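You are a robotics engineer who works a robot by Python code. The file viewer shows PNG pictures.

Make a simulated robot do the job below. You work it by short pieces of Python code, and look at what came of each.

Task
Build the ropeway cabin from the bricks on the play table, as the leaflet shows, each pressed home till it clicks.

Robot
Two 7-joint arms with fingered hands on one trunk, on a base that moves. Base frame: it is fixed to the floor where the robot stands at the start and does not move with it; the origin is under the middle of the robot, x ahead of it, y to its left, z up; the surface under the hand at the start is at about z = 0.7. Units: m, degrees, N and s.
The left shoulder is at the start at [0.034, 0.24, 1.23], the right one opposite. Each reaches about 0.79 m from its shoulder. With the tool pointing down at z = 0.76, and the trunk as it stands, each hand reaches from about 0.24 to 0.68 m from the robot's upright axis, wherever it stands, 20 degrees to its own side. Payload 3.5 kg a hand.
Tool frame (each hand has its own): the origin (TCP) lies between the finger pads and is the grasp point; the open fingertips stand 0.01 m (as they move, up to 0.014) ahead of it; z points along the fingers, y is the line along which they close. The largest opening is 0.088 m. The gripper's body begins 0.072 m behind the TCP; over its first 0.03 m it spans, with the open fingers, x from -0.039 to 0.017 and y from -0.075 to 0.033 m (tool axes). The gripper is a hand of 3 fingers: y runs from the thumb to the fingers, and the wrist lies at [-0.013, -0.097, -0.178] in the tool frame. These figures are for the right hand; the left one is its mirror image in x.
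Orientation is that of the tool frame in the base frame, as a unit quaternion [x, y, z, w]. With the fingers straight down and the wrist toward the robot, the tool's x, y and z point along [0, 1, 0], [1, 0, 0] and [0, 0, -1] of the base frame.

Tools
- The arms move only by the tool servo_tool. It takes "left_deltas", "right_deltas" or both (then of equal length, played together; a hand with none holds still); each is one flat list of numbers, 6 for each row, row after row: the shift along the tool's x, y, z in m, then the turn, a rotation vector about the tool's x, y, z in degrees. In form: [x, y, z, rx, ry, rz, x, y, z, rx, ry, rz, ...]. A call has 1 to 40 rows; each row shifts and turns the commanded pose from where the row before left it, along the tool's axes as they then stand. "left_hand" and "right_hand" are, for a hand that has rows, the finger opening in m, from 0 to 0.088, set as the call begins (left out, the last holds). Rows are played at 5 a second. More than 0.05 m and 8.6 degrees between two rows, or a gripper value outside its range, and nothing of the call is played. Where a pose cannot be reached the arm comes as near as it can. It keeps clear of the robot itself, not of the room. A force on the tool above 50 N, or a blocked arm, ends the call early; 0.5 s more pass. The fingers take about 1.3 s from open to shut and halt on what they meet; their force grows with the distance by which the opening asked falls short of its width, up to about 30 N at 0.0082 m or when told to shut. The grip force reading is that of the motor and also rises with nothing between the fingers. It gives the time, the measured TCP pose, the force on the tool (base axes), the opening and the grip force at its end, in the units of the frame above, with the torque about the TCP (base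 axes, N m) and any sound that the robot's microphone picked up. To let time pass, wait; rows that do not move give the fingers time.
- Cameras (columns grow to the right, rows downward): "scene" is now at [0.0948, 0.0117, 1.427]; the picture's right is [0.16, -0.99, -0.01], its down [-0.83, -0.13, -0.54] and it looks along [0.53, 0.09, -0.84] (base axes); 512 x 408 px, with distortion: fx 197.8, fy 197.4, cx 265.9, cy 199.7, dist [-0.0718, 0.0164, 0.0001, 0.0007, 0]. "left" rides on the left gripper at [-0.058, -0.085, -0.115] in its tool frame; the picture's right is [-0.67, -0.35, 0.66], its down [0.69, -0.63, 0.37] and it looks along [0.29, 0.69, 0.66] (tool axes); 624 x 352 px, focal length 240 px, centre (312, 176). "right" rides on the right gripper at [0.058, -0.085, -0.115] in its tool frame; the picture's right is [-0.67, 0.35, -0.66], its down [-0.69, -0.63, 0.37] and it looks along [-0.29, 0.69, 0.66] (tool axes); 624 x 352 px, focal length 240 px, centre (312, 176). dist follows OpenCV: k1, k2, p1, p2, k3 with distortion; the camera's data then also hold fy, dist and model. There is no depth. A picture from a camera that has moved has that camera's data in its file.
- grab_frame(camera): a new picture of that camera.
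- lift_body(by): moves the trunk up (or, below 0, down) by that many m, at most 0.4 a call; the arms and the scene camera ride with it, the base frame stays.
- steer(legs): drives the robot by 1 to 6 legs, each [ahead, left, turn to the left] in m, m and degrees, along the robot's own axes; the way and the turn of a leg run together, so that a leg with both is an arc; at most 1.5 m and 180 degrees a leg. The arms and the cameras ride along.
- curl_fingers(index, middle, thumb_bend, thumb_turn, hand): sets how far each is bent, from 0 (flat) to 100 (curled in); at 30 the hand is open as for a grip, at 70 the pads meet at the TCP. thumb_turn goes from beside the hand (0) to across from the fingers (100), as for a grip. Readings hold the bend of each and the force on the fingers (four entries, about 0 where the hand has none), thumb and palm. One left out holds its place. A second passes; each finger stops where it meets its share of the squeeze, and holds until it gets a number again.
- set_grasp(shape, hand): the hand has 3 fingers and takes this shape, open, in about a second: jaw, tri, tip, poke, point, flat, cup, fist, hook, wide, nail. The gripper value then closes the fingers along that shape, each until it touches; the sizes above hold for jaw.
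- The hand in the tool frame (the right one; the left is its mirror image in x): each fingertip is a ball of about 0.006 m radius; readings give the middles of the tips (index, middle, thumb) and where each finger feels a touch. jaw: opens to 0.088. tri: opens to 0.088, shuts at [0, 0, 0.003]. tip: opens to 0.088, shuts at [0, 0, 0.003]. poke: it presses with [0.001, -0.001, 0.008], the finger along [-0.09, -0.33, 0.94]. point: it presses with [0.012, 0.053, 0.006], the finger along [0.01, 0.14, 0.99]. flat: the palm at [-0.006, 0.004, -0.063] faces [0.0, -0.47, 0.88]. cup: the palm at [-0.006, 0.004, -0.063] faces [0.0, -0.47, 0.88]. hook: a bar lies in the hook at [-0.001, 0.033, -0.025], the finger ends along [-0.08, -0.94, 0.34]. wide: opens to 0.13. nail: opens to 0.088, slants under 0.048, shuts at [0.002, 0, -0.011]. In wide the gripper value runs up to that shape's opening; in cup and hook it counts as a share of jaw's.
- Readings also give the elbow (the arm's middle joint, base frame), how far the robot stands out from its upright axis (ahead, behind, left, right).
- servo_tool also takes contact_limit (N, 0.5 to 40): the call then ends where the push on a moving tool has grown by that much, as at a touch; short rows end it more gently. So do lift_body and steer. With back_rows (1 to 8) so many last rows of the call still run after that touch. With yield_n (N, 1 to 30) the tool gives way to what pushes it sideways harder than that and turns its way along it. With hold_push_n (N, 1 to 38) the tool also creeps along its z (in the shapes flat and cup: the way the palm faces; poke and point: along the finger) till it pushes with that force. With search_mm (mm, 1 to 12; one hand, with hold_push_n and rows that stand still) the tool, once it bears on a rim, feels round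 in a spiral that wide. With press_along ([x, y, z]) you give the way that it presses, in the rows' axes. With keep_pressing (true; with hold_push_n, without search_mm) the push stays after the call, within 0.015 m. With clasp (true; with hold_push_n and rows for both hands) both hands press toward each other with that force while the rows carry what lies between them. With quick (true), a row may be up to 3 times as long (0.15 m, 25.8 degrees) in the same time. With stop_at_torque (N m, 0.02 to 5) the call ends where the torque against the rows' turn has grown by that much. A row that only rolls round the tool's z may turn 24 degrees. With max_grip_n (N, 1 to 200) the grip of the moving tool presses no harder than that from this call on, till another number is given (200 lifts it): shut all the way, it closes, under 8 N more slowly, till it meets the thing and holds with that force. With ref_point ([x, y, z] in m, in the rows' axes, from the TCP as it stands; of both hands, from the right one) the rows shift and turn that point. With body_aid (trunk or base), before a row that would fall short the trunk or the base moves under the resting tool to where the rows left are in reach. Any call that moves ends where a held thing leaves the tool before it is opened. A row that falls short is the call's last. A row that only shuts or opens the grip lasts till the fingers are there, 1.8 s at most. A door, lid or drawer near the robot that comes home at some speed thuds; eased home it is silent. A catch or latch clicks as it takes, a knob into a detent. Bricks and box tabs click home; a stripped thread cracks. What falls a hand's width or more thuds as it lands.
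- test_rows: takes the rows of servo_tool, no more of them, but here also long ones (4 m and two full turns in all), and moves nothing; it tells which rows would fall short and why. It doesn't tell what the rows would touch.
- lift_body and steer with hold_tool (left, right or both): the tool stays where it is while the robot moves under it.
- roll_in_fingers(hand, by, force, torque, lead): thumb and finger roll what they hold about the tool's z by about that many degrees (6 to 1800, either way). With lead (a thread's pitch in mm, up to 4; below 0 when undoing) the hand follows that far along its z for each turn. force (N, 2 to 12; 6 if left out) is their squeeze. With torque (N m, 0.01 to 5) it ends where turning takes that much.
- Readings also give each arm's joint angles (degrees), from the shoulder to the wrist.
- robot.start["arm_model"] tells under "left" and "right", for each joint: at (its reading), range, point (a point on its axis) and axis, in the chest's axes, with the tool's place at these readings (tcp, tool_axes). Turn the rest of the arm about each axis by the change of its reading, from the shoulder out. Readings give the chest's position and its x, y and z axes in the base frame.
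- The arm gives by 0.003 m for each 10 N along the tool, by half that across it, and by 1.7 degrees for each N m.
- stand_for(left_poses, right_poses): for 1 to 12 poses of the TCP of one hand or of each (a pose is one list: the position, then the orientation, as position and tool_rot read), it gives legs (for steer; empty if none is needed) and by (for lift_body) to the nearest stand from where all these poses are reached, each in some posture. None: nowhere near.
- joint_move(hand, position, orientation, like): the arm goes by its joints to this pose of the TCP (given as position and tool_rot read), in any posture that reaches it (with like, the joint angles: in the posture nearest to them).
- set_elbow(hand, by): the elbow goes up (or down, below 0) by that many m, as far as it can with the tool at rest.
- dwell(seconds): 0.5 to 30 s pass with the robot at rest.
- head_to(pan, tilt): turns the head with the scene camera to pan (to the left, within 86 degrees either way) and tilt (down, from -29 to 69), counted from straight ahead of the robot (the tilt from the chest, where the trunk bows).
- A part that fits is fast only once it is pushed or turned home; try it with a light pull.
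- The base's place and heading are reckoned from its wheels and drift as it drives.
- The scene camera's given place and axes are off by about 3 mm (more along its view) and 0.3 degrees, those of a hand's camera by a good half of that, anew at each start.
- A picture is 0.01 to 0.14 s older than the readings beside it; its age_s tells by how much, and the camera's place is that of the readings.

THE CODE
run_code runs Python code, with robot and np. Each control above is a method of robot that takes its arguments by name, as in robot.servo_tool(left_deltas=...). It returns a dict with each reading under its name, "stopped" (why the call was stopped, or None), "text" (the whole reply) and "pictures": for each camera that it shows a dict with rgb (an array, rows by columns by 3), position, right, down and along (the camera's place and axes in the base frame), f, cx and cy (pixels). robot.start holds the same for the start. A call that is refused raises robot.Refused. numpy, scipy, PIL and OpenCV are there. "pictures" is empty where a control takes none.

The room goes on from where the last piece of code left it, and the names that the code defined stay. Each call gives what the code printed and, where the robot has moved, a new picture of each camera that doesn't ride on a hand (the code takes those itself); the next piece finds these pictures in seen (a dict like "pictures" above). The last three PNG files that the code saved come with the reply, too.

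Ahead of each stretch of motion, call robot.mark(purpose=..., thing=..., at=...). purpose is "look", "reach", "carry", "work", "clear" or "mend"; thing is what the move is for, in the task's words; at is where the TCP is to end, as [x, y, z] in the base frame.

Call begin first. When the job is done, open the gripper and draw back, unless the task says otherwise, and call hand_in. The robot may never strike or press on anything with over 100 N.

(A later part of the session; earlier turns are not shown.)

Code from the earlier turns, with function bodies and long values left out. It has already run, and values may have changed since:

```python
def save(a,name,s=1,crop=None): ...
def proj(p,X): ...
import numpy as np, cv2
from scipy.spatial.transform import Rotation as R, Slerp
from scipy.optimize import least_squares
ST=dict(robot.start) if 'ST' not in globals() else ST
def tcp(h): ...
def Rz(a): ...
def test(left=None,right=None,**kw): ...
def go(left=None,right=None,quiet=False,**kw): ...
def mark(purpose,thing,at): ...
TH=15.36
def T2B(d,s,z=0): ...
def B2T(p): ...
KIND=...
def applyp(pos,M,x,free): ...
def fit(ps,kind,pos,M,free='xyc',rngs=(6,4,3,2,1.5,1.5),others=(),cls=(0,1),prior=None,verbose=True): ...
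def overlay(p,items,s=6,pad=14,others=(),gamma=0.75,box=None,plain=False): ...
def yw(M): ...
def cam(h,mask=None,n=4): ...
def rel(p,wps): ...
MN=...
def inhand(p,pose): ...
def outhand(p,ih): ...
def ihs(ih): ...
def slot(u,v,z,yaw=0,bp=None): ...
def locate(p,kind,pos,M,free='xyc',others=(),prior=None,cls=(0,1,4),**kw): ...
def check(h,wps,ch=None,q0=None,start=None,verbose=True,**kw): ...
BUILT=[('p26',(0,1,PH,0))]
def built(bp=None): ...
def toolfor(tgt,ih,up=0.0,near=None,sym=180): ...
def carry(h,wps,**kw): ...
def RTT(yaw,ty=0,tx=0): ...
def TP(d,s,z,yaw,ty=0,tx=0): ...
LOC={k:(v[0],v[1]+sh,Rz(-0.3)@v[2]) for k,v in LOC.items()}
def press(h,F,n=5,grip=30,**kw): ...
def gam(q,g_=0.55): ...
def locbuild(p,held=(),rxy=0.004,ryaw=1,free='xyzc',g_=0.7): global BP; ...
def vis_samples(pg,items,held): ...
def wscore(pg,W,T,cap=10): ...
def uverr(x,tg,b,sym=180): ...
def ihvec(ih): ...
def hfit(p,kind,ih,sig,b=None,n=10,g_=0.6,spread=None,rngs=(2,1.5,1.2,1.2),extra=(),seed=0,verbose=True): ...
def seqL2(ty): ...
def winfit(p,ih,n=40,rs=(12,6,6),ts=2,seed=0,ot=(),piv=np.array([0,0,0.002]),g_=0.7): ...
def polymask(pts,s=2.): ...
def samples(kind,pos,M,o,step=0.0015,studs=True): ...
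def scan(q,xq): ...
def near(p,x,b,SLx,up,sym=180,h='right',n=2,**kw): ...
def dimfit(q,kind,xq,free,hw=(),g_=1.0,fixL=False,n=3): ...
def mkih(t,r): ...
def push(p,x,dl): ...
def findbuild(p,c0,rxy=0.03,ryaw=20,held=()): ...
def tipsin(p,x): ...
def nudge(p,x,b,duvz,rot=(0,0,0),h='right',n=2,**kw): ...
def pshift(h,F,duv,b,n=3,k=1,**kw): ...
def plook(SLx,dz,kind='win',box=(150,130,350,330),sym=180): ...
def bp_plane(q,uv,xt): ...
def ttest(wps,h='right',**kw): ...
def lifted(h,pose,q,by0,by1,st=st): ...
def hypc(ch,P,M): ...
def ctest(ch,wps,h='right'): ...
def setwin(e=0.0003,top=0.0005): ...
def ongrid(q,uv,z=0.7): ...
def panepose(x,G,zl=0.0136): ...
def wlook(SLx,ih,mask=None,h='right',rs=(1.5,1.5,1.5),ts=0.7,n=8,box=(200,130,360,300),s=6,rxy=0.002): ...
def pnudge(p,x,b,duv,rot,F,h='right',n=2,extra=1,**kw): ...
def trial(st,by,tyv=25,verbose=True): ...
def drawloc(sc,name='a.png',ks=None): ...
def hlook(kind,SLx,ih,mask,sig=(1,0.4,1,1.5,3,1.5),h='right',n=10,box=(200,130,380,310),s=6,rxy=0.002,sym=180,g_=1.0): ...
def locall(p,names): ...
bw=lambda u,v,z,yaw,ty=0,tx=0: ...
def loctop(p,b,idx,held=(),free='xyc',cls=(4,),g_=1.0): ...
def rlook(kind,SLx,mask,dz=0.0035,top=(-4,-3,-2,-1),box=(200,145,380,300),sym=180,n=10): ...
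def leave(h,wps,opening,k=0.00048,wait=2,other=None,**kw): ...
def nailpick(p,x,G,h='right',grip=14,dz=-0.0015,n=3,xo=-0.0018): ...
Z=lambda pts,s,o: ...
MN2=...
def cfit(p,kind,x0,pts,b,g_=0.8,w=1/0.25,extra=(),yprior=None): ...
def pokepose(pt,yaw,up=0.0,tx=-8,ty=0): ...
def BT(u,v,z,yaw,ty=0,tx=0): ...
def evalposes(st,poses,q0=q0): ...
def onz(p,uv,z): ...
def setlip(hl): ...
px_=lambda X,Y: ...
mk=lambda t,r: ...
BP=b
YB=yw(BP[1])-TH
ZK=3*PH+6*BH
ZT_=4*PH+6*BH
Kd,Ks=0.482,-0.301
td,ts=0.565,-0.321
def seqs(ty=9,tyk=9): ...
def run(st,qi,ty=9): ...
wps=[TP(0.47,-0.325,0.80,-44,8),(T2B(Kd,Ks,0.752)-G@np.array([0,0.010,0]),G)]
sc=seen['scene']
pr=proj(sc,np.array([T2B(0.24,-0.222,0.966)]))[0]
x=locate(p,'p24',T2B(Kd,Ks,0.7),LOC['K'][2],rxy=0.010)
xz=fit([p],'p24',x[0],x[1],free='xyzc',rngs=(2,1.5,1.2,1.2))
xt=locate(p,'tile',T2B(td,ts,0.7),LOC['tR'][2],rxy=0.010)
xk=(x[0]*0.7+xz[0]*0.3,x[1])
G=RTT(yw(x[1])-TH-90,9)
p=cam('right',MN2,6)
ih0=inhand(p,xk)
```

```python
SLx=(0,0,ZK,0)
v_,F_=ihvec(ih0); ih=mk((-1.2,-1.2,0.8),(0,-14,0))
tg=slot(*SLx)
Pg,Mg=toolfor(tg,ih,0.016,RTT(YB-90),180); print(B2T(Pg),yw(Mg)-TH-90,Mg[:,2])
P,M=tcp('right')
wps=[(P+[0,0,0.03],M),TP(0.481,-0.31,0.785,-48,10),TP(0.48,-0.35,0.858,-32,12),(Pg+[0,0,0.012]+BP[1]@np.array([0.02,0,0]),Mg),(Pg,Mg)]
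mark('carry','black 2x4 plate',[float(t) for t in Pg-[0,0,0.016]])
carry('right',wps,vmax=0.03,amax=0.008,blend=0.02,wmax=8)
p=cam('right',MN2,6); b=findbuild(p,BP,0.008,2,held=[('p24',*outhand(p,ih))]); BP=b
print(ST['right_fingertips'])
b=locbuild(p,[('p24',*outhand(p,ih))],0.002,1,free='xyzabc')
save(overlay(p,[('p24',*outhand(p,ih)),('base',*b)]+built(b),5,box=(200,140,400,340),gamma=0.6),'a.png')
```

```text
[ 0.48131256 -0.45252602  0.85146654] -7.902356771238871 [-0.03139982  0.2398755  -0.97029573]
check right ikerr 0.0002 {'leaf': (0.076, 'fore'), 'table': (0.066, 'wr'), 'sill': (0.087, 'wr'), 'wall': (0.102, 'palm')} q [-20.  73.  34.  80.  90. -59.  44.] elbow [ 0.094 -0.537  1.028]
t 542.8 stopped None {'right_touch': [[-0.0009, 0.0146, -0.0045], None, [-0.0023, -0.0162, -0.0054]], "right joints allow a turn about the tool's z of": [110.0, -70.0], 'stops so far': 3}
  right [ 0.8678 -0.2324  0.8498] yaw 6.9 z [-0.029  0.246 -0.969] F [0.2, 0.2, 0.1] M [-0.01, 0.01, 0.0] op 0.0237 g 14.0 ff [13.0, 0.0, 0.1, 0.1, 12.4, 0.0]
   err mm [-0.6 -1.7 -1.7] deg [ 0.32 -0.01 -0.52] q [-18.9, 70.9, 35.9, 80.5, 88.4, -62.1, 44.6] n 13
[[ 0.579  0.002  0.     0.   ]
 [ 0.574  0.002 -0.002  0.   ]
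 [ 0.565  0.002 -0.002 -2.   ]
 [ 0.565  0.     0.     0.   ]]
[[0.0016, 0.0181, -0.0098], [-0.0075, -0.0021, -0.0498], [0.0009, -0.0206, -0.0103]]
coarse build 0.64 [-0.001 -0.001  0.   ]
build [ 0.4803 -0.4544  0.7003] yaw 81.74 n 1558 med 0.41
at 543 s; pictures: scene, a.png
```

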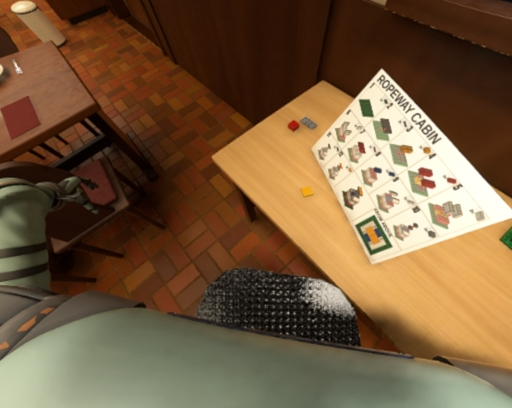

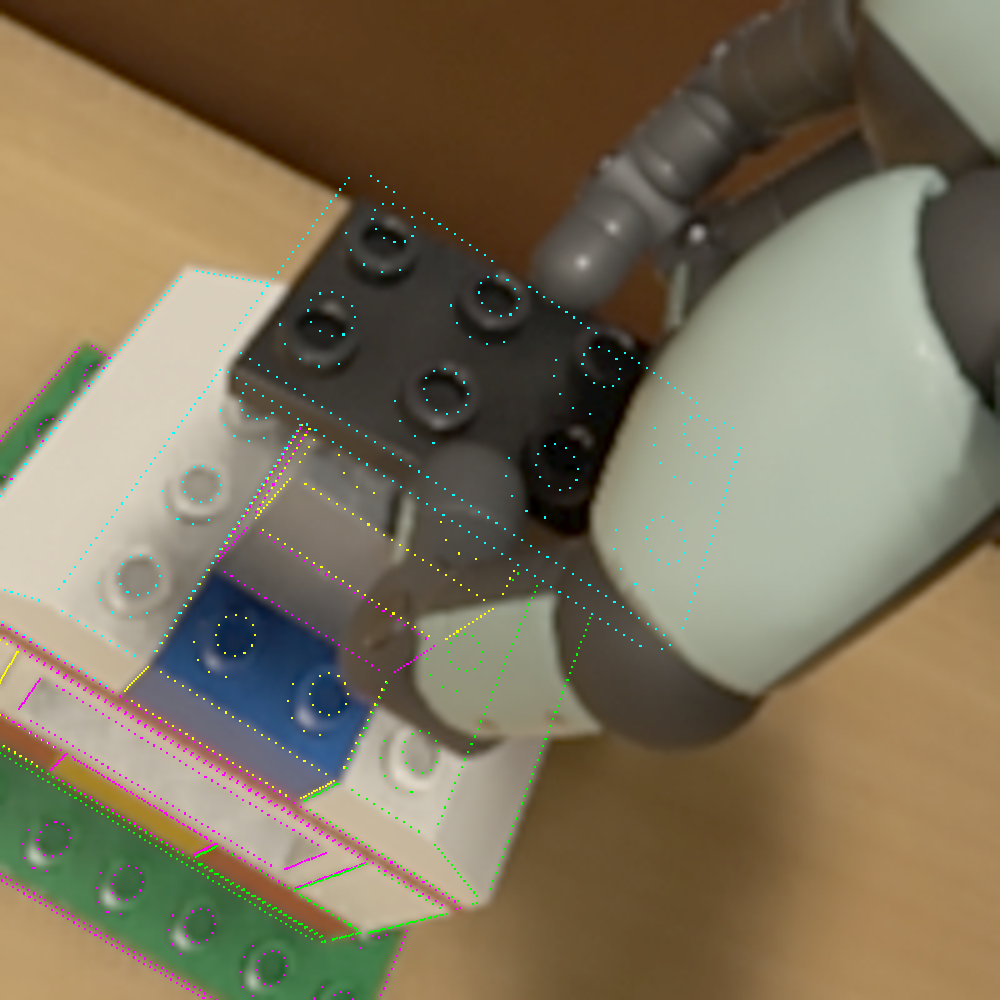

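```python
res_=[]
for ry in (-14,-20,-26):
    x_=hfit(p,'p24',mk((-1.5,-1.1,0.8),(0,ry,0)),(2,0.4,2,3,5,3),b,n=8,g_=0.55,rngs=(4,3,2,1.5,1.2))
    W_,T_=vis_samples(gam(p,0.55),[('p24',*x_)],[]); res_.append((wscore(gam(p,0.55),W_,T_),x_))
xh=max(res_,key=lambda t:t[0])[1]; ih=inhand(p,xh); print(ihs(ih),uverr(xh,slot(*SLx,bp=b),b,180)); tipsin(p,xh)
save(overlay(p,[('p24',*xh),('base',*b)]+built(b),7,box=(225,160,365,290),gamma=0.55),'a.png')
```

```text
held 0.498 [ -3.2  -0.5  -0.8  -0.8 -28.5   0.9]
  held 0.498 [ -3.2  -0.5  -0.8  -0.8 -28.5   0.9]
  held 0.446 [ -3.5  -1.1  -0.4   0.9 -20.    0.1]
  held 0.521 [ -3.2  -0.6  -0.8  -0.8 -28.7   1. ]
  held 0.519 [ -3.2  -0.6  -0.9  -0.8 -28.7   1. ]
  held 0.519 [ -3.2  -0.6  -0.9  -0.8 -28.7   1. ]
  held 0.531 [ -3.2  -0.6  -0.9  -0.8 -28.8   1. ]
  held 0.531 [ -3.2  -0.6  -0.9  -0.9 -28.8   1. ]
  held 0.531 [ -3.2  -0.6  -0.9  -0.9 -28.8   1. ]
inhand [-3.2 -0.6 -0.8] rot [ -0.8 -28.7   1. ] OFF u,v,z mm [-2.64 -0.6  14.85]  rot about u,v,z [ -1.13 -14.37  -1.26]
tips [[0.3, -18.8, 10.0], [-27.3, 0.6, 40.9], [-1.3, 19.9, 10.5]] touch [[0.6, -15.2, 4.2], None, [-1.7, 15.6, 4.6]]
at 543 s; pictures: a.png
```

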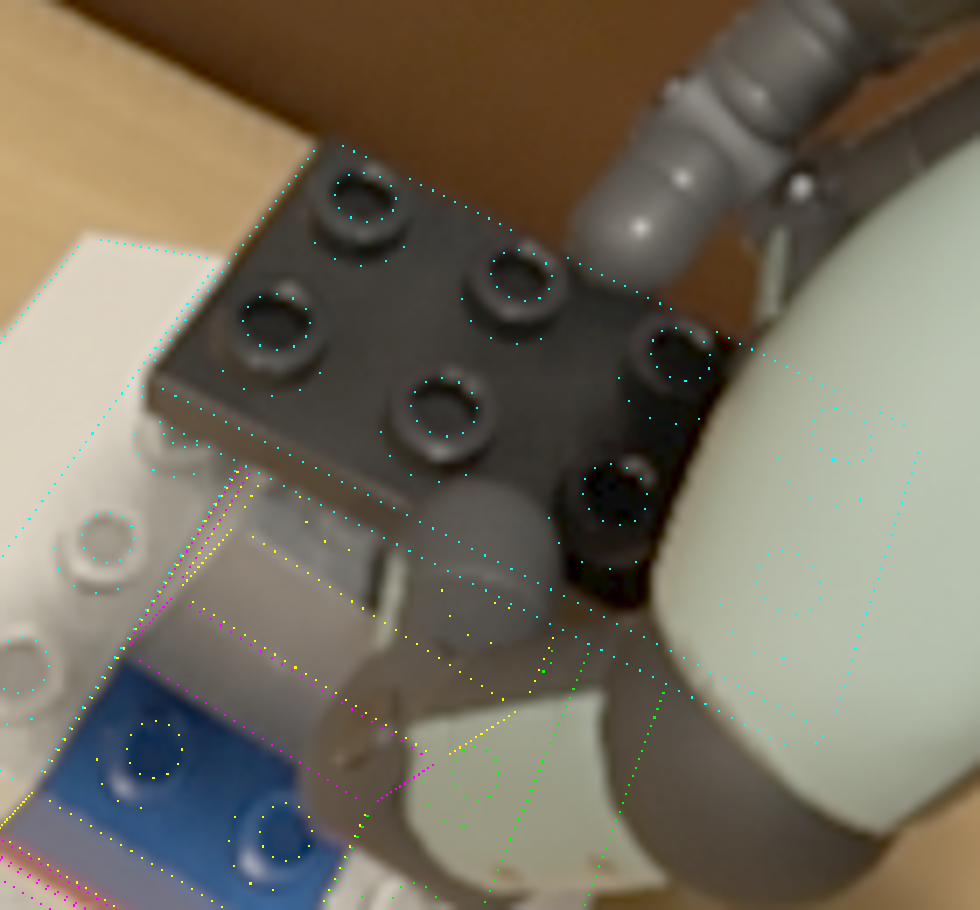

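```python
def relevel(ih,ry,ax=np.array([-0.0005,0,0.0044])):
    """in-hand pose after rolling about the pinch axis (a point ax of the part) to a roll ry"""
    v,F=ihvec(ih); c=ih[0]+ih[1]@ax
    Rn=R.from_rotvec([0,ry-v[4],0],degrees=True).as_matrix()@ih[1]
    return (c-Rn@ax,Rn)
ihl=relevel(ih,-22); print(ihs(ihl))
xl=outhand(p,ihl)
tg=slot(*SLx,bp=b); Pg,Mg=toolfor((tg[0]+b[1][:,2]*0.0075,tg[1]),ihl,0,p['M'],180)
wps=rel(p,[(Pg+[0,0,0.003],Mg),(Pg,Mg)]); print(((Pg-p['tcp'])*1000).round(1),R.from_matrix(Mg@p['M'].T).as_rotvec(degrees=True).round(1))
check('right',wps); print(test(right=wps,wmax=5)['text'][:60])
go(right=wps,vmax=0.012,amax=0.006,blend=0.002,wmax=5)
p,xh,b,ih=hlook('p24',SLx,ih,MN2,sig=(1.5,0.4,1.5,2,5,2),box=(225,160,365,290),s=7,g_=0.55,sym=180,n=14); tipsin(p,xh)
```

```text
inhand [-2.7 -0.6 -0.7] rot [ -0.7 -22.    1. ]
[ 0.2  2.2 -6.9] [7.5 2.  1.2]
check right ikerr 0.0002 {'leaf': (0.217, 'cam'), 'table': (0.196, 'wr'), 'sill': (0.095, 'wr'), 'wall': (0.103, 'palm')} q [-15.  68.  36.  76.  96. -62.  37.] elbow [ 0.091 -0.532  0.999]
4 rows: every row is in reach
right fingertips at the last pose, as now bent (base frame): [[0.887, -0.23, 0.852], [0.871, -0.255, 0.885], [0.849, -0.237, 0.853]]
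every row is in reach
right fingertips at the last pose, as 
t 543.9 stopped None {'right_touch': [[-0.0014, 0.0147, -0.0052], None, [-0.001, -0.0157, -0.0048]], "right joints allow a turn about the tool's z of": [120.0, -60.0], 'stops so far': 3}
  right [ 0.8695 -0.2313  0.8424] yaw 8.5 z [-0.069  0.368 -0.927] F [-0.4, 0.5, -0.5] M [0.0, 0.03, 0.0] op 0.0233 g 14.1 ff [13.8, 0.0, 0.1, 0.0, 12.5, 0.1]
   err mm [ 1.5 -1.1 -0.5] deg [-0.05 -0.14  0.3 ] q [-15.5, 67.7, 36.8, 75.5, 96.9, -61.9, 35.8] n 4
coarse build 0.65 [0.    0.001 0.   ]
build [ 0.4799 -0.4526  0.7021] yaw 81.88 n 1386 med 0.32
  held 0.591 [ -3.4  -0.2  -0.5  -1.4 -28.5   0.8]
  held 0.591 [ -3.4  -0.2  -0.5  -1.4 -28.5   0.8]
  held 0.591 [ -3.4  -0.2  -0.4  -1.3 -28.4   0.8]
OFF u,v,z mm [-0.95  1.51  6.31]  rot about u,v,z [-0.75 -6.68  0.27]
tips [[0.3, -18.5, 10.2], [-27.2, 0.6, 41.4], [-1.3, 20.2, 11.1]] touch [[-0.2, -15.0, 4.8], None, [-0.3, 15.4, 5.2]]
at 544 s; pictures: scene, a.png
```

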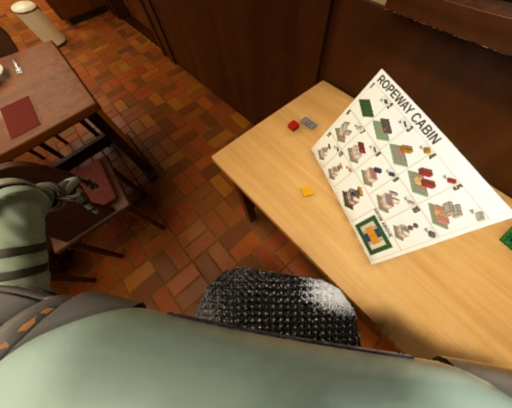

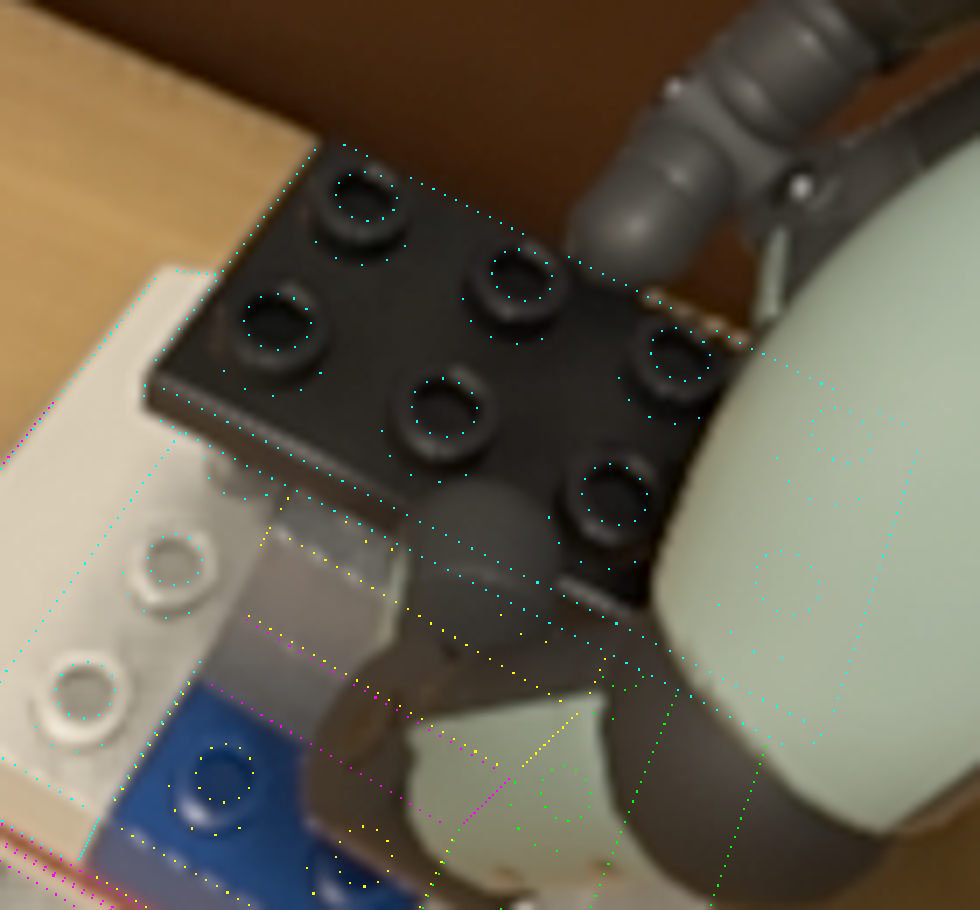

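```python
nudge(p,xh,b,(0.6,-1.0,-0.8),rot=(0.6,2.0,-0.2),n=1)
mark('work','black 2x4 plate',[float(t) for t in tcp('right')[0]-[0,0,0.006]])
press('right',4,4,grip=None)
p,xh,b,ih=hlook('p24',SLx,relevel((ih[0]*[1,0,1]+[0,-0.0006,0],ih[1]),-25),MN2,sig=(1.5,0.4,1.5,2,4,2),box=(225,160,365,290),s=7,g_=0.55,sym=180,n=14); tipsin(p,xh)
```

```text
t 544.5 stopped None {'right_touch': [[-0.0012, 0.0154, -0.0042], None, [-0.0018, -0.0163, -0.0048]], "right joints allow a turn about the tool's z of": [110.0, -60.0], 'stops so far': 3}
  right [ 0.8666 -0.2302  0.8422] yaw 8.5 z [-0.084  0.393 -0.916] F [0.7, 0.0, -0.5] M [-0.03, 0.0, -0.02] op 0.0233 g 14.1 ff [13.8, 0.0, 0.0, 0.0, 12.5, 0.0]
t 545.5 stopped None {'left_mean force': [0.1, 0.18, -0.27], 'right_mean force': [0.1, -0.37, 1.13], 'right_touch': [[0.0005, 0.0157, -0.0054], None, [-0.0025, -0.0158, -0.0054]], "right joints allow a turn about the tool's z of": [110.0, -60.0], 'stops so far': 3}
  right [ 0.868  -0.229   0.8381] yaw 8.5 z [-0.081  0.394 -0.916] F [1.6, -1.8, 3.7] M [-0.02, -0.04, -0.01] op 0.0237 g 14.1 ff [17.1, 0.1, 0.0, 0.0, 13.1, 0.1]
HEARD None
coarse build 0.65 [ 0.001 -0.001  0.   ]
build [ 0.4799 -0.4536  0.7013] yaw 81.94 n 1331 med 0.30
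  held 0.538 [ -3.2  -0.2   0.1   0.3 -22.3  -0.1]
  held 0.538 [ -3.2  -0.2   0.1   0.3 -22.3  -0.1]
  held 0.538 [ -3.2  -0.2   0.1   0.3 -22.3  -0.1]
OFF u,v,z mm [-0.18  0.32  1.57]  rot about u,v,z [1.34 1.07 1.24]
tips [[0.7, -18.2, 11.1], [-22.9, 2.2, 44.5], [-0.1, 20.5, 11.1]] touch [[1.3, -15.9, 6.6], None, [-1.4, 15.6, 5.3]]
at 545 s; pictures: scene, a.png
```

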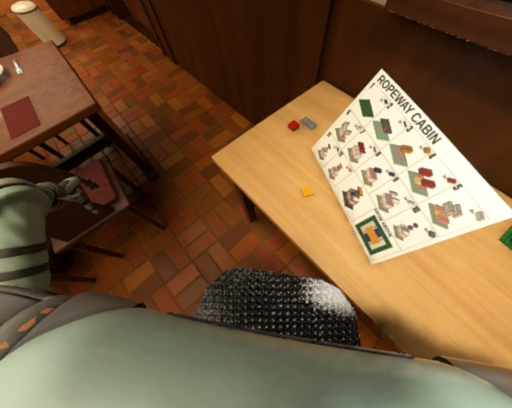

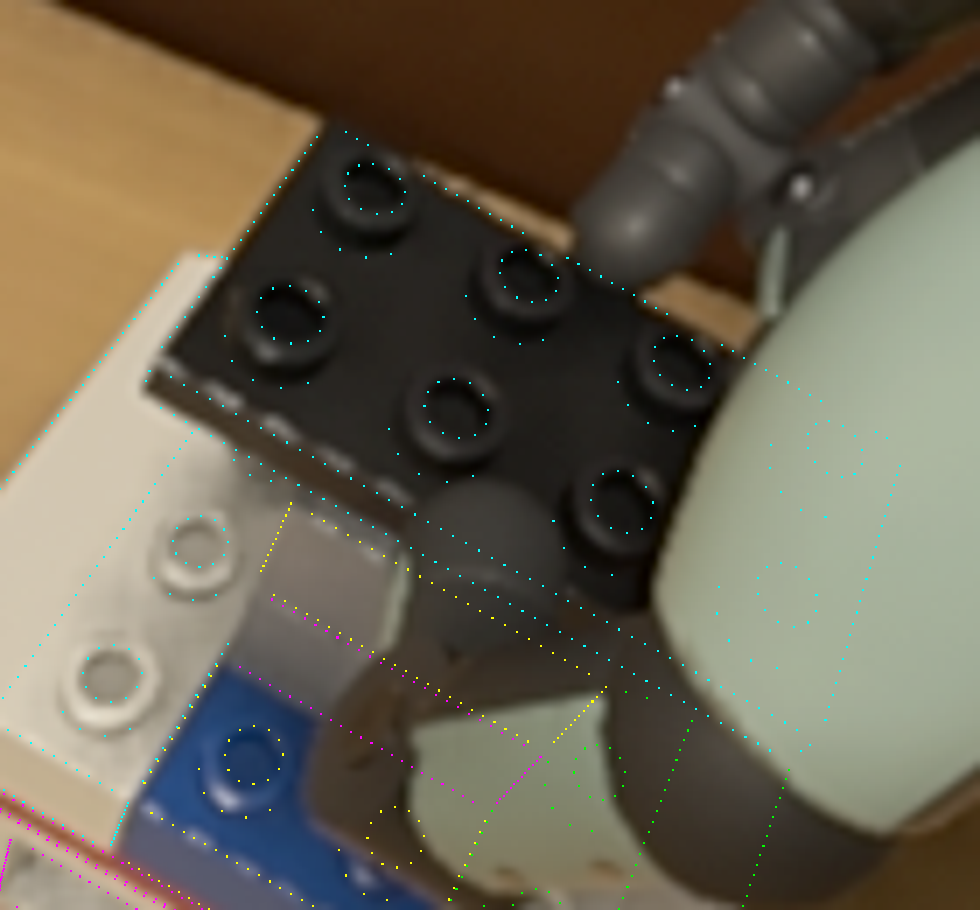

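```python
pshift('right',20,(0.1,0.2),b,n=7,max_grip_n=22)
p,xh,b,ih=hlook('p24',SLx,(ih[0]*[1,0,1]+[0,-0.0006,-0.001],ih[1]),MN2,sig=(1.5,0.4,1.5,2,4,2),box=(225,160,365,290),s=7,g_=0.55,sym=180,n=14); tipsin(p,xh)
```

```text
t 547.0 stopped None {'left_mean force': [-0.06, 0.2, 0.15], 'right_mean force': [1.4, -0.68, 13.53], 'right_touch': [[0.0002, 0.0156, -0.0073], None, [-0.002, -0.0169, -0.0049]], "right joints allow a turn about the tool's z of": [110.0, -60.0], 'heard': 'click', 'stops so far': 3}
  right [ 0.8672 -0.2287  0.834 ] yaw 8.4 z [-0.074  0.396 -0.915] F [1.5, -1.1, 19.2] M [-0.09, 0.02, -0.03] op 0.0256 g 21.5 ff [42.0, 0.0, 0.1, 0.0, 24.5, 0.0]
HEARD click [0.0023, 0.0181, -0.0111]
coarse build 0.66 [-0.001  0.     0.   ]
build [ 0.4782 -0.453   0.7022] yaw 82.30 n 1330 med 0.32
  held 0.524 [ -3.1  -0.2  -0.9  -1.9 -24.3   0.7]
  held 0.524 [ -3.1  -0.2  -0.9  -1.9 -24.3   0.7]
  held 0.524 [ -3.1  -0.2  -0.9  -1.9 -24.3   0.7]
OFF u,v,z mm [-0.03  0.54 -2.65]  rot about u,v,z [-1.16 -0.9  -0.22]
tips [[1.1, -18.7, 11.0], [-24.1, 0.1, 42.8], [-0.6, 20.6, 11.6]] touch [[0.7, -16.0, 6.7], None, [-0.9, 16.5, 4.6]]
at 547 s; pictures: scene, a.png
```

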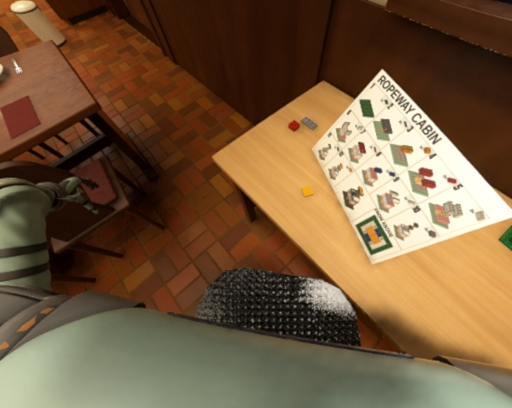

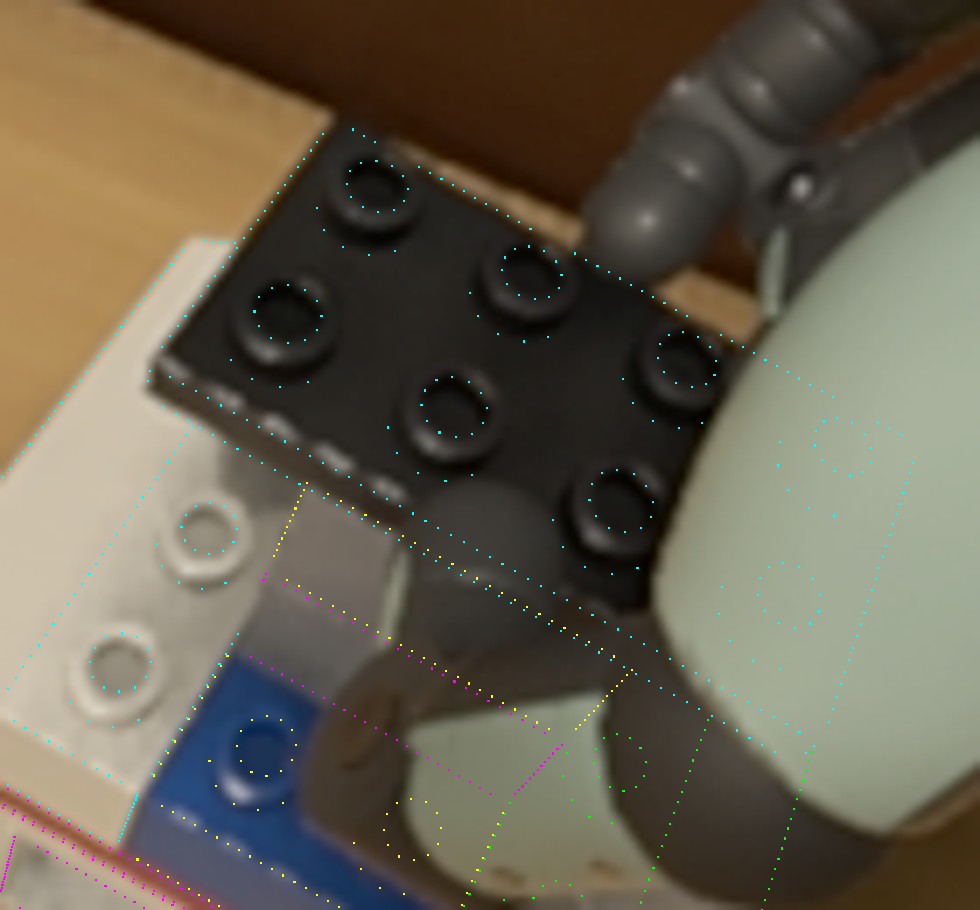

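```python
BUILT.append(('p24',SLx)); BP=(BP[0],Rz(TH+81.9)); YB=81.9
P,M=tcp('right')
G=RTT(-41,5); ct=LOC['tR'][1]
wps=[(P+[0,0,0.028],M),TP(0.51,-0.395,0.862,-22,14),TP(0.545,-0.335,0.80,-38,7),(ct+[0,0,0.05]-G@np.array([0,0.012,0]),G)]
check('right',wps+[(ct-[0,0,0.004],G)]); print(test(right=wps+[(ct-[0,0,0.004],G)])['text'][:200])
```

```text
check right ikerr 0.0002 {'leaf': (0.079, 'fore'), 'table': (0.06, 'wr'), 'sill': (0.066, 'wr'), 'wall': (0.025, 'palm')} q [ 38.  58. -22.  47.  49. -69.  99.] elbow [ 0.211 -0.361  0.955]
11 rows: every row is in reach
right fingertips at the last pose, as now bent (base frame): [[0.931, -0.091, 0.696], [0.908, -0.094, 0.733], [0.896, -0.075, 0.696]]
every row is in reach
right fingertips at the last pose, as now bent (base frame): [[0.931, -0.091, 0.696], [0.908, -0.094, 0.733], [0.896, -0.075, 0.696]]
at 547 s; pictures: scene
```

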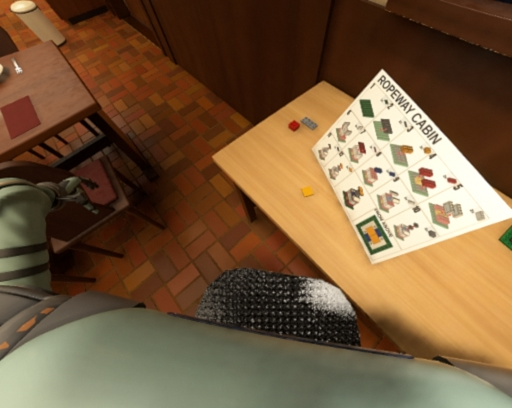

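```python
mark('clear','black 2x4 plate',[float(t) for t in wps[0][0]])
leave('right',wps,0.044,wait=2,vmax=0.03,amax=0.012,blend=0.018)
mark('reach','yellow tile',[float(t) for t in ct])
p=cam('right',MN,6); print(B2T(ST['right_elbow']))
x=locate(p,'tile',ct,LOC['tR'][2],rxy=0.006); print(B2T(x[0]),yw(x[1])-TH)
xz=fit([p],'tile',x[0],x[1],free='xyzc',rngs=(2,1.5,1.2,1.2)); print(B2T(xz[0]))
save(overlay(p,[('tile',*x)],7,pad=20),'a.png')
```

```text
t 550.6 stopped None {"right joints allow a turn about the tool's z of": [40.0, -90.0], 'stops so far': 3}
  right [ 0.9051 -0.0782  0.7473] yaw -25.9 z [ 0.03   0.08  -0.996] F [-0.5, 0.2, 0.7] M [0.01, 0.01, -0.04] op 0.0438 g 0.1 ff [0.1, 0.0, 0.1, 0.1, 0.1, 0.1]
   err mm [ 0.9  0.1 -2.7] n 12 [32.7, 64.1, -15.9, 62.4, 55.1, -82.9, 105.1]
[ 0.20981133 -0.3964779   0.9693    ]
coarse tile score 0.55 shift [1. 1.] yaw 0.0
tile pos [ 0.9156 -0.0832  0.7   ] yaw 65.04 up [0. 0.] moved [-0.4 -0.7  0. ] n 98 med 0.17 in 0.98
[ 0.56587473 -0.32275027  0.7       ] 49.68208286022258
tile pos [ 0.9164 -0.0839  0.6984] yaw 65.20 up [0. 0.] moved [ 0.8 -0.7 -1.6] n 100 med 0.19 in 0.96
[ 0.56643476 -0.32363925  0.69842847]
at 551 s; pictures: scene, a.png
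```

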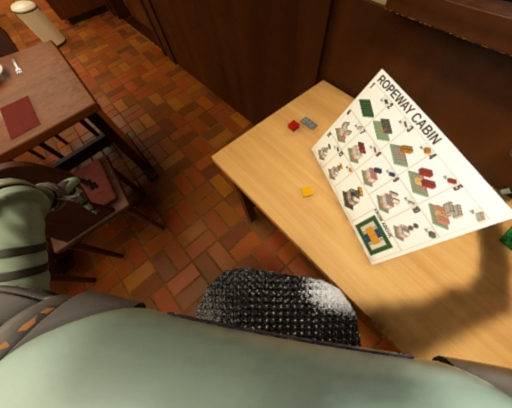

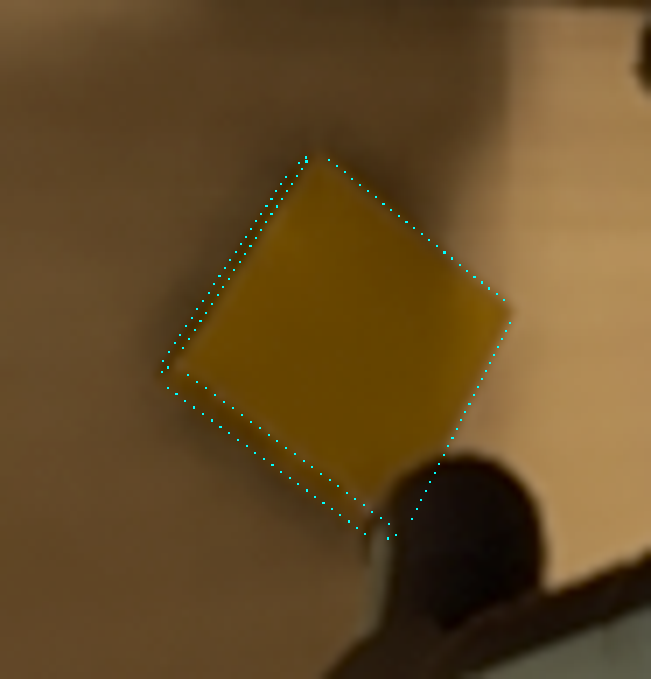

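```python
xk=(x[0]*0.5+xz[0]*0.5,x[1])
G=RTT(yw(x[1])-TH-90,5)
nailpick(p,xk,G,grip=14)
p=cam('right',MN2,6); ih0=inhand(p,xk); print(ihs(ih0))
xh=hfit(p,'tile',(ih0[0]*[1,0,1]+[0,-0.0009,0],ih0[1]),(2,0.4,1,1.5,2,2),n=10,g_=0.8); ih=inhand(p,xh); tipsin(p,xh)
save(overlay(p,[('tile',*xh)],7,pad=24),'a.png')
```

```text
t 552.0 stopped None {"right joints allow a turn about the tool's z of": [30.0, -40.0], 'stops so far': 3}
  right [ 0.9177 -0.0843  0.6977] yaw -24.8 z [ 0.031  0.077 -0.997] F [0.3, 0.8, 0.0] M [-0.05, 0.0, -0.02] op 0.0438 g 0.1 ff [0.1, 0.0, 0.1, 0.0, 0.1, 0.0]
   err mm [ 0.6 -2.8  0.8] deg [-0.15  0.28  0.17] q [36.2, 58.9, -19.3, 49.6, 48.5, -70.7, 98.3] n 6
t 552.7 stopped None {'left_mean force': [-0.05, 0.08, 0.07], 'right_mean force': [-0.05, -0.37, -0.17], 'right_touch': [None, None, [-0.0013, -0.0252, -0.0039]], "right joints allow a turn about the tool's z of": [30.0, -40.0], 'stops so far': 3}
  right [ 0.9179 -0.0821  0.6959] yaw -25.0 z [ 0.033  0.075 -0.997] F [-0.8, 0.2, 1.3] M [0.02, 0.01, 0.01] op 0.0438 g 0.0 ff [0.1, 0.0, 0.0, 0.0, 0.7, 0.1]
t 554.9 stopped None {'left_mean force': [0.03, 0.1, -0.14], 'right_mean force': [-0.52, -0.3, 4.07], 'right_touch': [[-0.0005, 0.0151, -0.0091], None, [0.0, -0.0173, -0.0073]], "right joints allow a turn about the tool's z of": [30.0, -40.0], 'stops so far': 3}
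  right [ 0.9178 -0.0823  0.6957] yaw -25.0 z [ 0.034  0.076 -0.996] F [-1.7, 0.6, 4.5] M [0.02, 0.02, 0.0] op 0.0254 g 13.8 ff [13.7, 0.0, 0.0, 0.1, 14.7, 0.0]
[[0.0015, 0.0179, -0.0094], [-0.007, -0.0034, -0.0485], [0.0017, -0.0207, -0.0112]] [[-0.0005, 0.0151, -0.0091], None, [0.0, -0.0173, -0.0073]]
inhand [-0.3 -1.1 -2.3] rot [-0.1 -4.8  0.2]
  held 0.579 [-1.8 -0.8 -2.5  1.4 -4.5 -0.2]
  held 0.569 [-1.8 -0.9 -2.3  0.3 -4.5 -0.4]
  held 0.517 [-1.5 -1.  -2.  -0.8 -6.3  1.5]
tips [[2.6, -18.5, 7.6], [-8.9, 3.7, 45.4], [2.9, 20.1, 8.5]] touch [[0.7, -15.8, 7.1], None, [1.4, 16.6, 4.5]]
at 555 s; pictures: scene, a.png
```

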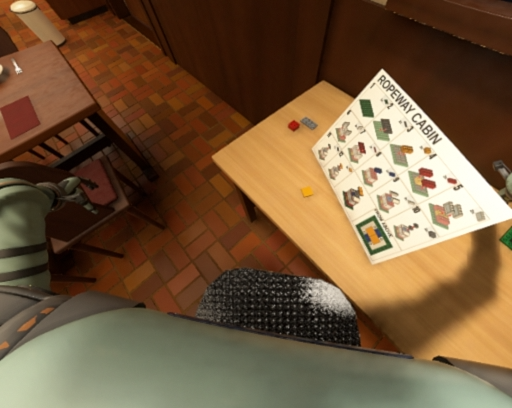

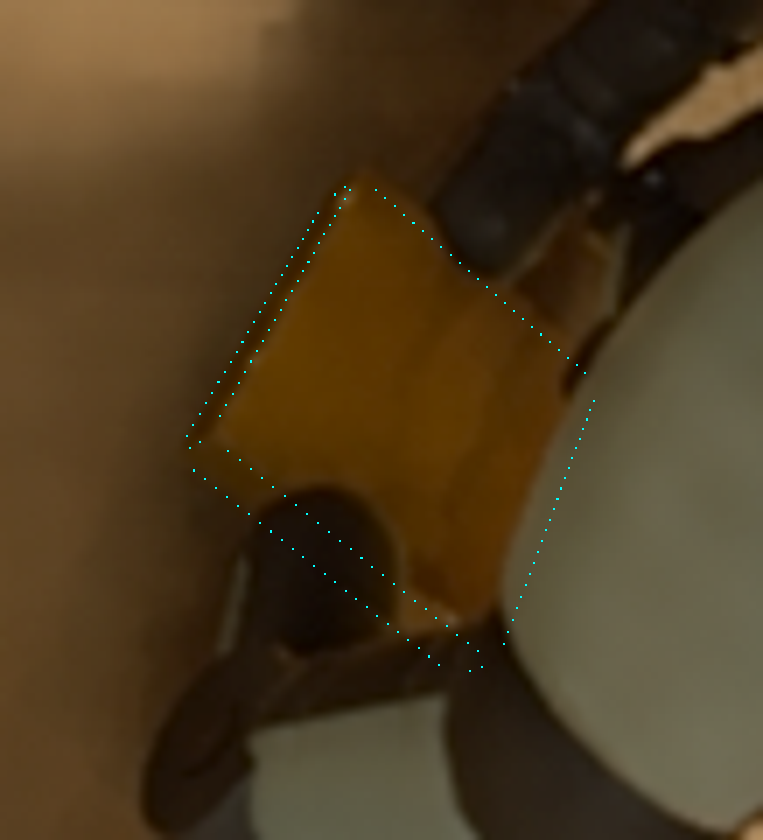

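```python
SLx=(-1,0,ZT_,0)
v_,F_=ihvec(ih); ih=mk((-2.5,-0.7,-0.6),(0,-13,0))
tg=slot(*SLx)
Pg,Mg=toolfor(tg,ih,0.015,RTT(YB-90),90); print(B2T(Pg),yw(Mg)-TH-90,Mg[:,2])
P,M=tcp('right')
wps=[(P+[0,0,0.03],M),TP(0.553,-0.33,0.79,-38,6),TP(0.52,-0.385,0.866,-24,10),(Pg+[0,0,0.011]+BP[1]@np.array([0.02,-0.004,0]),Mg),(Pg,Mg)]
mark('carry','yellow tile',[float(t) for t in Pg-[0,0,0.015]])
carry('right',wps,vmax=0.032,amax=0.009,blend=0.02,wmax=8)
p=cam('right',MN2,6); b=findbuild(p,BP,0.006,2,held=[('tile',*outhand(p,ih))]); BP=b
b=locbuild(p,[('tile',*outhand(p,ih))],0.002,1,free='xyzabc')
res_=[]
for ry in (-8,-16,-24):
    x_=hfit(p,'tile',mk((-2.5,-0.7,-0.6),(0,ry,0)),(2,0.4,1.5,2,5,3),b,n=8,g_=0.9,rngs=(4,3,2,1.5,1.2))
    W_,T_=vis_samples(gam(p,0.9),[('tile',*x_)],[]); res_.append((wscore(gam(p,0.9),W_,T_),x_))
xh=max(res_,key=lambda t:t[0])[1]; ih=inhand(p,xh); print(ihs(ih),uverr(xh,slot(*SLx,bp=b),b,90)); tipsin(p,xh)
save(overlay(p,[('tile',*xh),('base',*b)]+built(b),6,box=(200,150,365,315),gamma=0.7),'a.png')
```

```text
[ 0.47696227 -0.46640011  0.85577776] -8.099999999999994 [-0.02842754  0.2231476  -0.97437006]
check right ikerr 0.0002 {'leaf': (0.081, 'fore'), 'table': (0.069, 'wr'), 'sill': (0.055, 'wr'), 'wall': (0.021, 'palm')} q [-25.  76.  34.  79.  93. -56.  42.] elbow [ 0.089 -0.542  1.047]
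t 558.4 stopped None {'right_touch': [[-0.0008, 0.0144, -0.0053], None, [-0.002, -0.0168, -0.0031]], "right joints allow a turn about the tool's z of": [110.0, -70.0], 'stops so far': 3}
  right [ 0.8662 -0.2449  0.8529] yaw 7.5 z [-0.027  0.222 -0.975] F [-0.6, -0.1, 0.2] M [0.01, 0.01, 0.0] op 0.0239 g 14.1 ff [12.5, 0.0, 0.0, 0.0, 12.2, 0.0]
   err mm [-1.7  0.4 -2.9] deg [-0.05 -0.12  0.24] q [-23.7, 73.2, 36.9, 80.5, 91.1, -59.6, 42.9] n 13
[[0.58  0.002 0.002 0.   ]
 [0.575 0.004 0.002 0.   ]
 [0.568 0.002 0.002 2.   ]
 [0.565 0.004 0.002 2.   ]]
coarse build 0.65 [0.001 0.    1.   ]
build [ 0.4809 -0.4524  0.7007] yaw 82.44 n 1801 med 0.40
  held 0.653 [ -1.7  -0.6  -1.9  -0.5 -18.3   0.4]
  held 0.637 [ -2.   -0.7  -1.5  -1.1 -19.9  -0. ]
  held 0.581 [ -2.4  -0.7   0.    1.3 -18.2   0.6]
  held 0.560 [ -2.4  -0.6  -1.2   1.1 -23.7  -0.2]
  held 0.560 [ -2.4  -0.6  -1.2   1.1 -23.7  -0.2]
  held 0.560 [ -2.4  -0.6  -1.2   1.1 -23.7  -0.2]
  held 0.567 [ -2.4  -0.6  -1.3   1.  -24.7   0.2]
  held 0.567 [ -2.6  -0.8  -1.   -2.7 -25.   -0.9]
  held 0.567 [ -2.6  -0.8  -1.   -2.7 -25.   -0.9]
inhand [-1.7 -0.6 -1.9] rot [ -0.5 -18.3   0.4] OFF u,v,z mm [ 0.7  -3.78 14.99]  rot about u,v,z [-0.61 -5.41 -0.95]
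tips [[1.6, -17.2, 9.0], [-19.3, 0.8, 43.4], [0.1, 20.1, 10.1]] touch [[-0.1, -15.0, 3.4], None, [-0.8, 16.2, 1.2]]
at 558 s; pictures: scene, a.png
```

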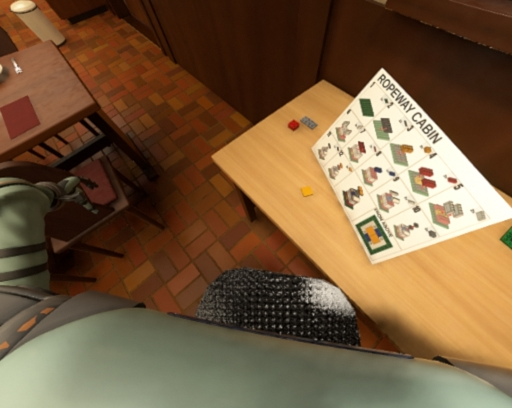

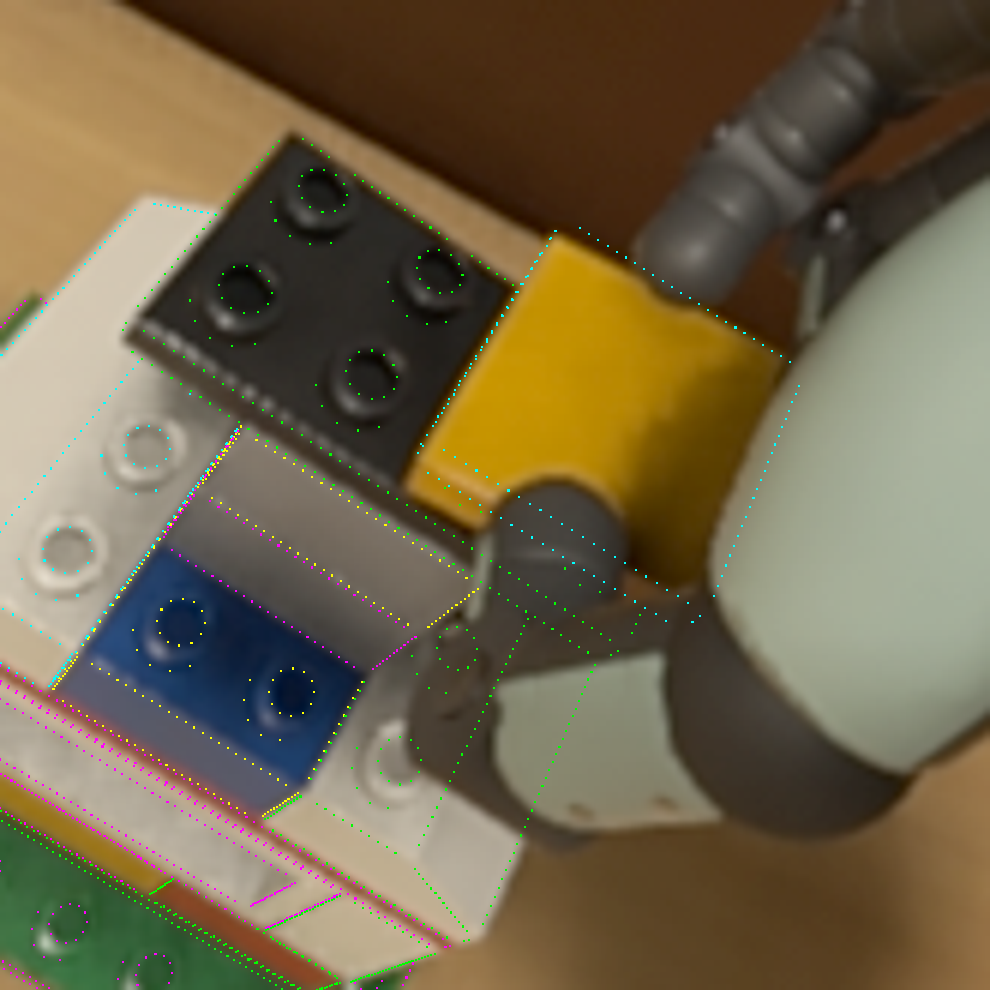

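```python
box=(258,178,348,262)
save(overlay(p,[('tile',*xh)],12,box=box,gamma=0.8,plain=True),'a.png'); print(KIND['tile']['V'], ih[1].round(2))
```

```text
[[-0.0159 -0.0159  0.    ]
 [-0.0159  0.0159  0.    ]
 [-0.0159  0.0159  0.0064]
 [-0.0159 -0.0159  0.0064]
 [ 0.0159 -0.0159  0.    ]
 [ 0.0159  0.0159  0.    ]
 [ 0.0159  0.0159  0.0064]
 [ 0.0159 -0.0159  0.0064]] [[ 0.95  0.01  0.31]
 [ 0.01 -1.   -0.01]
 [ 0.31  0.01 -0.95]]
at 558 s; pictures: a.png
```

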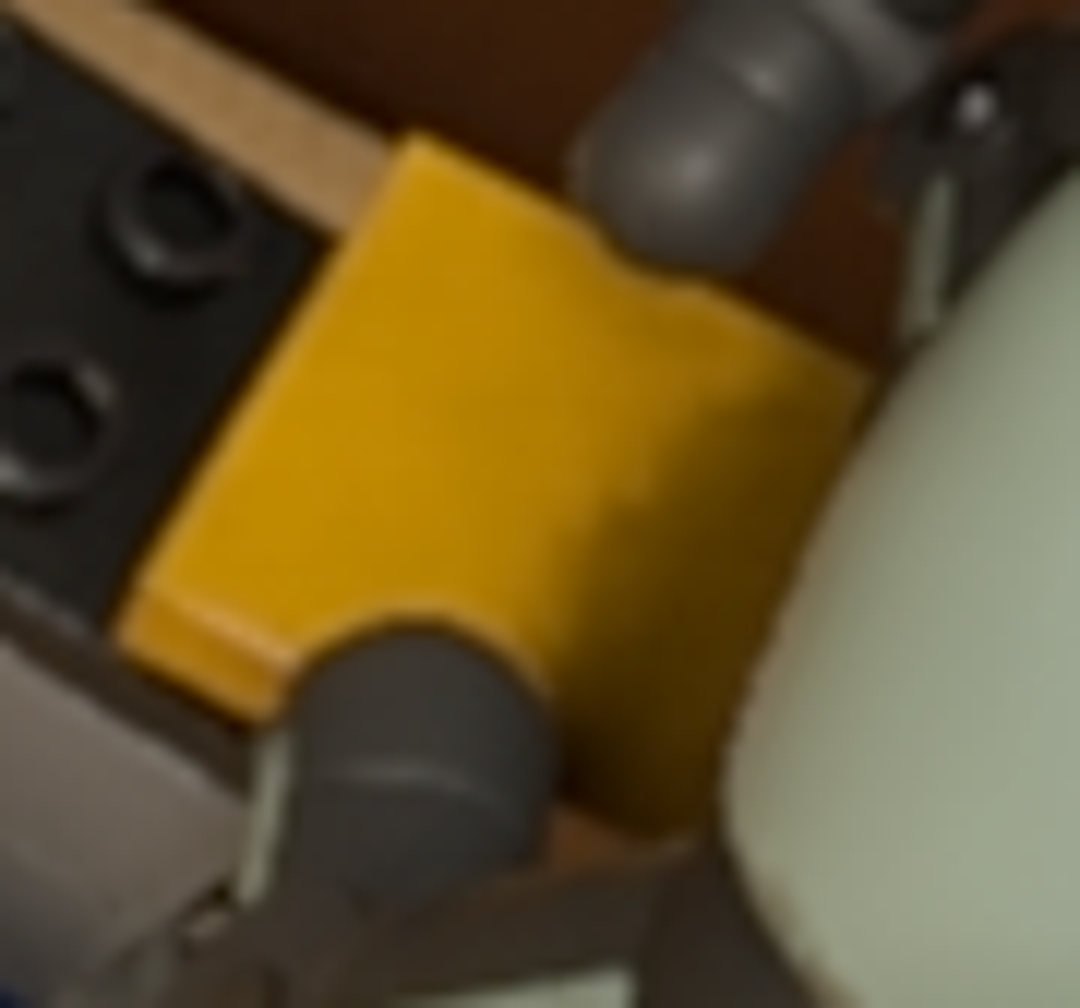

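```python
V=KIND['tile']['V']; px_=lambda X,Y:np.array([X/12-0.5+box[0],Y/12-0.5+box[1]])
pts=[(V[7],px_(412,128)),(V[6],px_(148,585)),(V[5],px_(112,638)),(V[3],px_(875,378))]
def pfit(p,x0,pts,yprior,sy=0.3,sp=0.3,rxp=None):
    def f(v):
        y_=applyp(x0[0],x0[1],v,'xyzabc'); r_=[(proj(p,np.array([y_[1]@V_+y_[0]]))[0]-uv)/sp for V_,uv in pts]
        i_=inhand(p,y_); r_.append([(i_[0][1]*1000-yprior)/sy])
        if rxp: r_.append([(ihvec(i_)[0][3]-rxp[0])/rxp[1]])
        return np.concatenate(r_)
    s=least_squares(f,np.zeros(6)); print('res',s.fun.round(1)); return applyp(x0[0],x0[1],s.x,'xyzabc')
x1=pfit(p,xh,pts,-1.0); print(ihs(inhand(p,x1)),uverr(x1,slot(*SLx,bp=b),b,90)); tipsin(p,x1)
x2=cfit(p,'tile',x1,pts,b,g_=0.9,w=2,yprior=-1.0); print(ihs(inhand(p,x2)),uverr(x2,slot(*SLx,bp=b),b,90)); tipsin(p,x2)
save(overlay(p,[('tile',*x2)],12,box=box,gamma=0.8),'a.png')
```

```text
res [-5.4 -3.1  0.6  0.1  0.7  0.   3.5  3.9  2. ]
inhand [-2.3 -0.4  0.3] rot [ -0.3 -18.8  -3.6] OFF u,v,z mm [ 0.68 -3.62 12.74]  rot about u,v,z [-0.85 -5.88  3.09]
tips [[0.1, -17.2, 11.1], [-19.7, 1.9, 45.5], [1.3, 20.1, 12.5]] touch [[-1.3, -14.8, 5.6], None, [0.1, 16.4, 3.6]]
inhand [-2.  -0.7 -0.3] rot [ -1.3 -19.5  -3.5] OFF u,v,z mm [ 0.76 -3.96 13.41]  rot about u,v,z [-1.85 -6.62  2.8 ]
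tips [[0.0, -17.7, 10.2], [-20.4, 0.7, 44.5], [1.0, 19.6, 12.1]] touch [[-1.4, -15.2, 4.6], None, [-0.0, 16.0, 3.1]]
at 558 s; pictures: a.png
```

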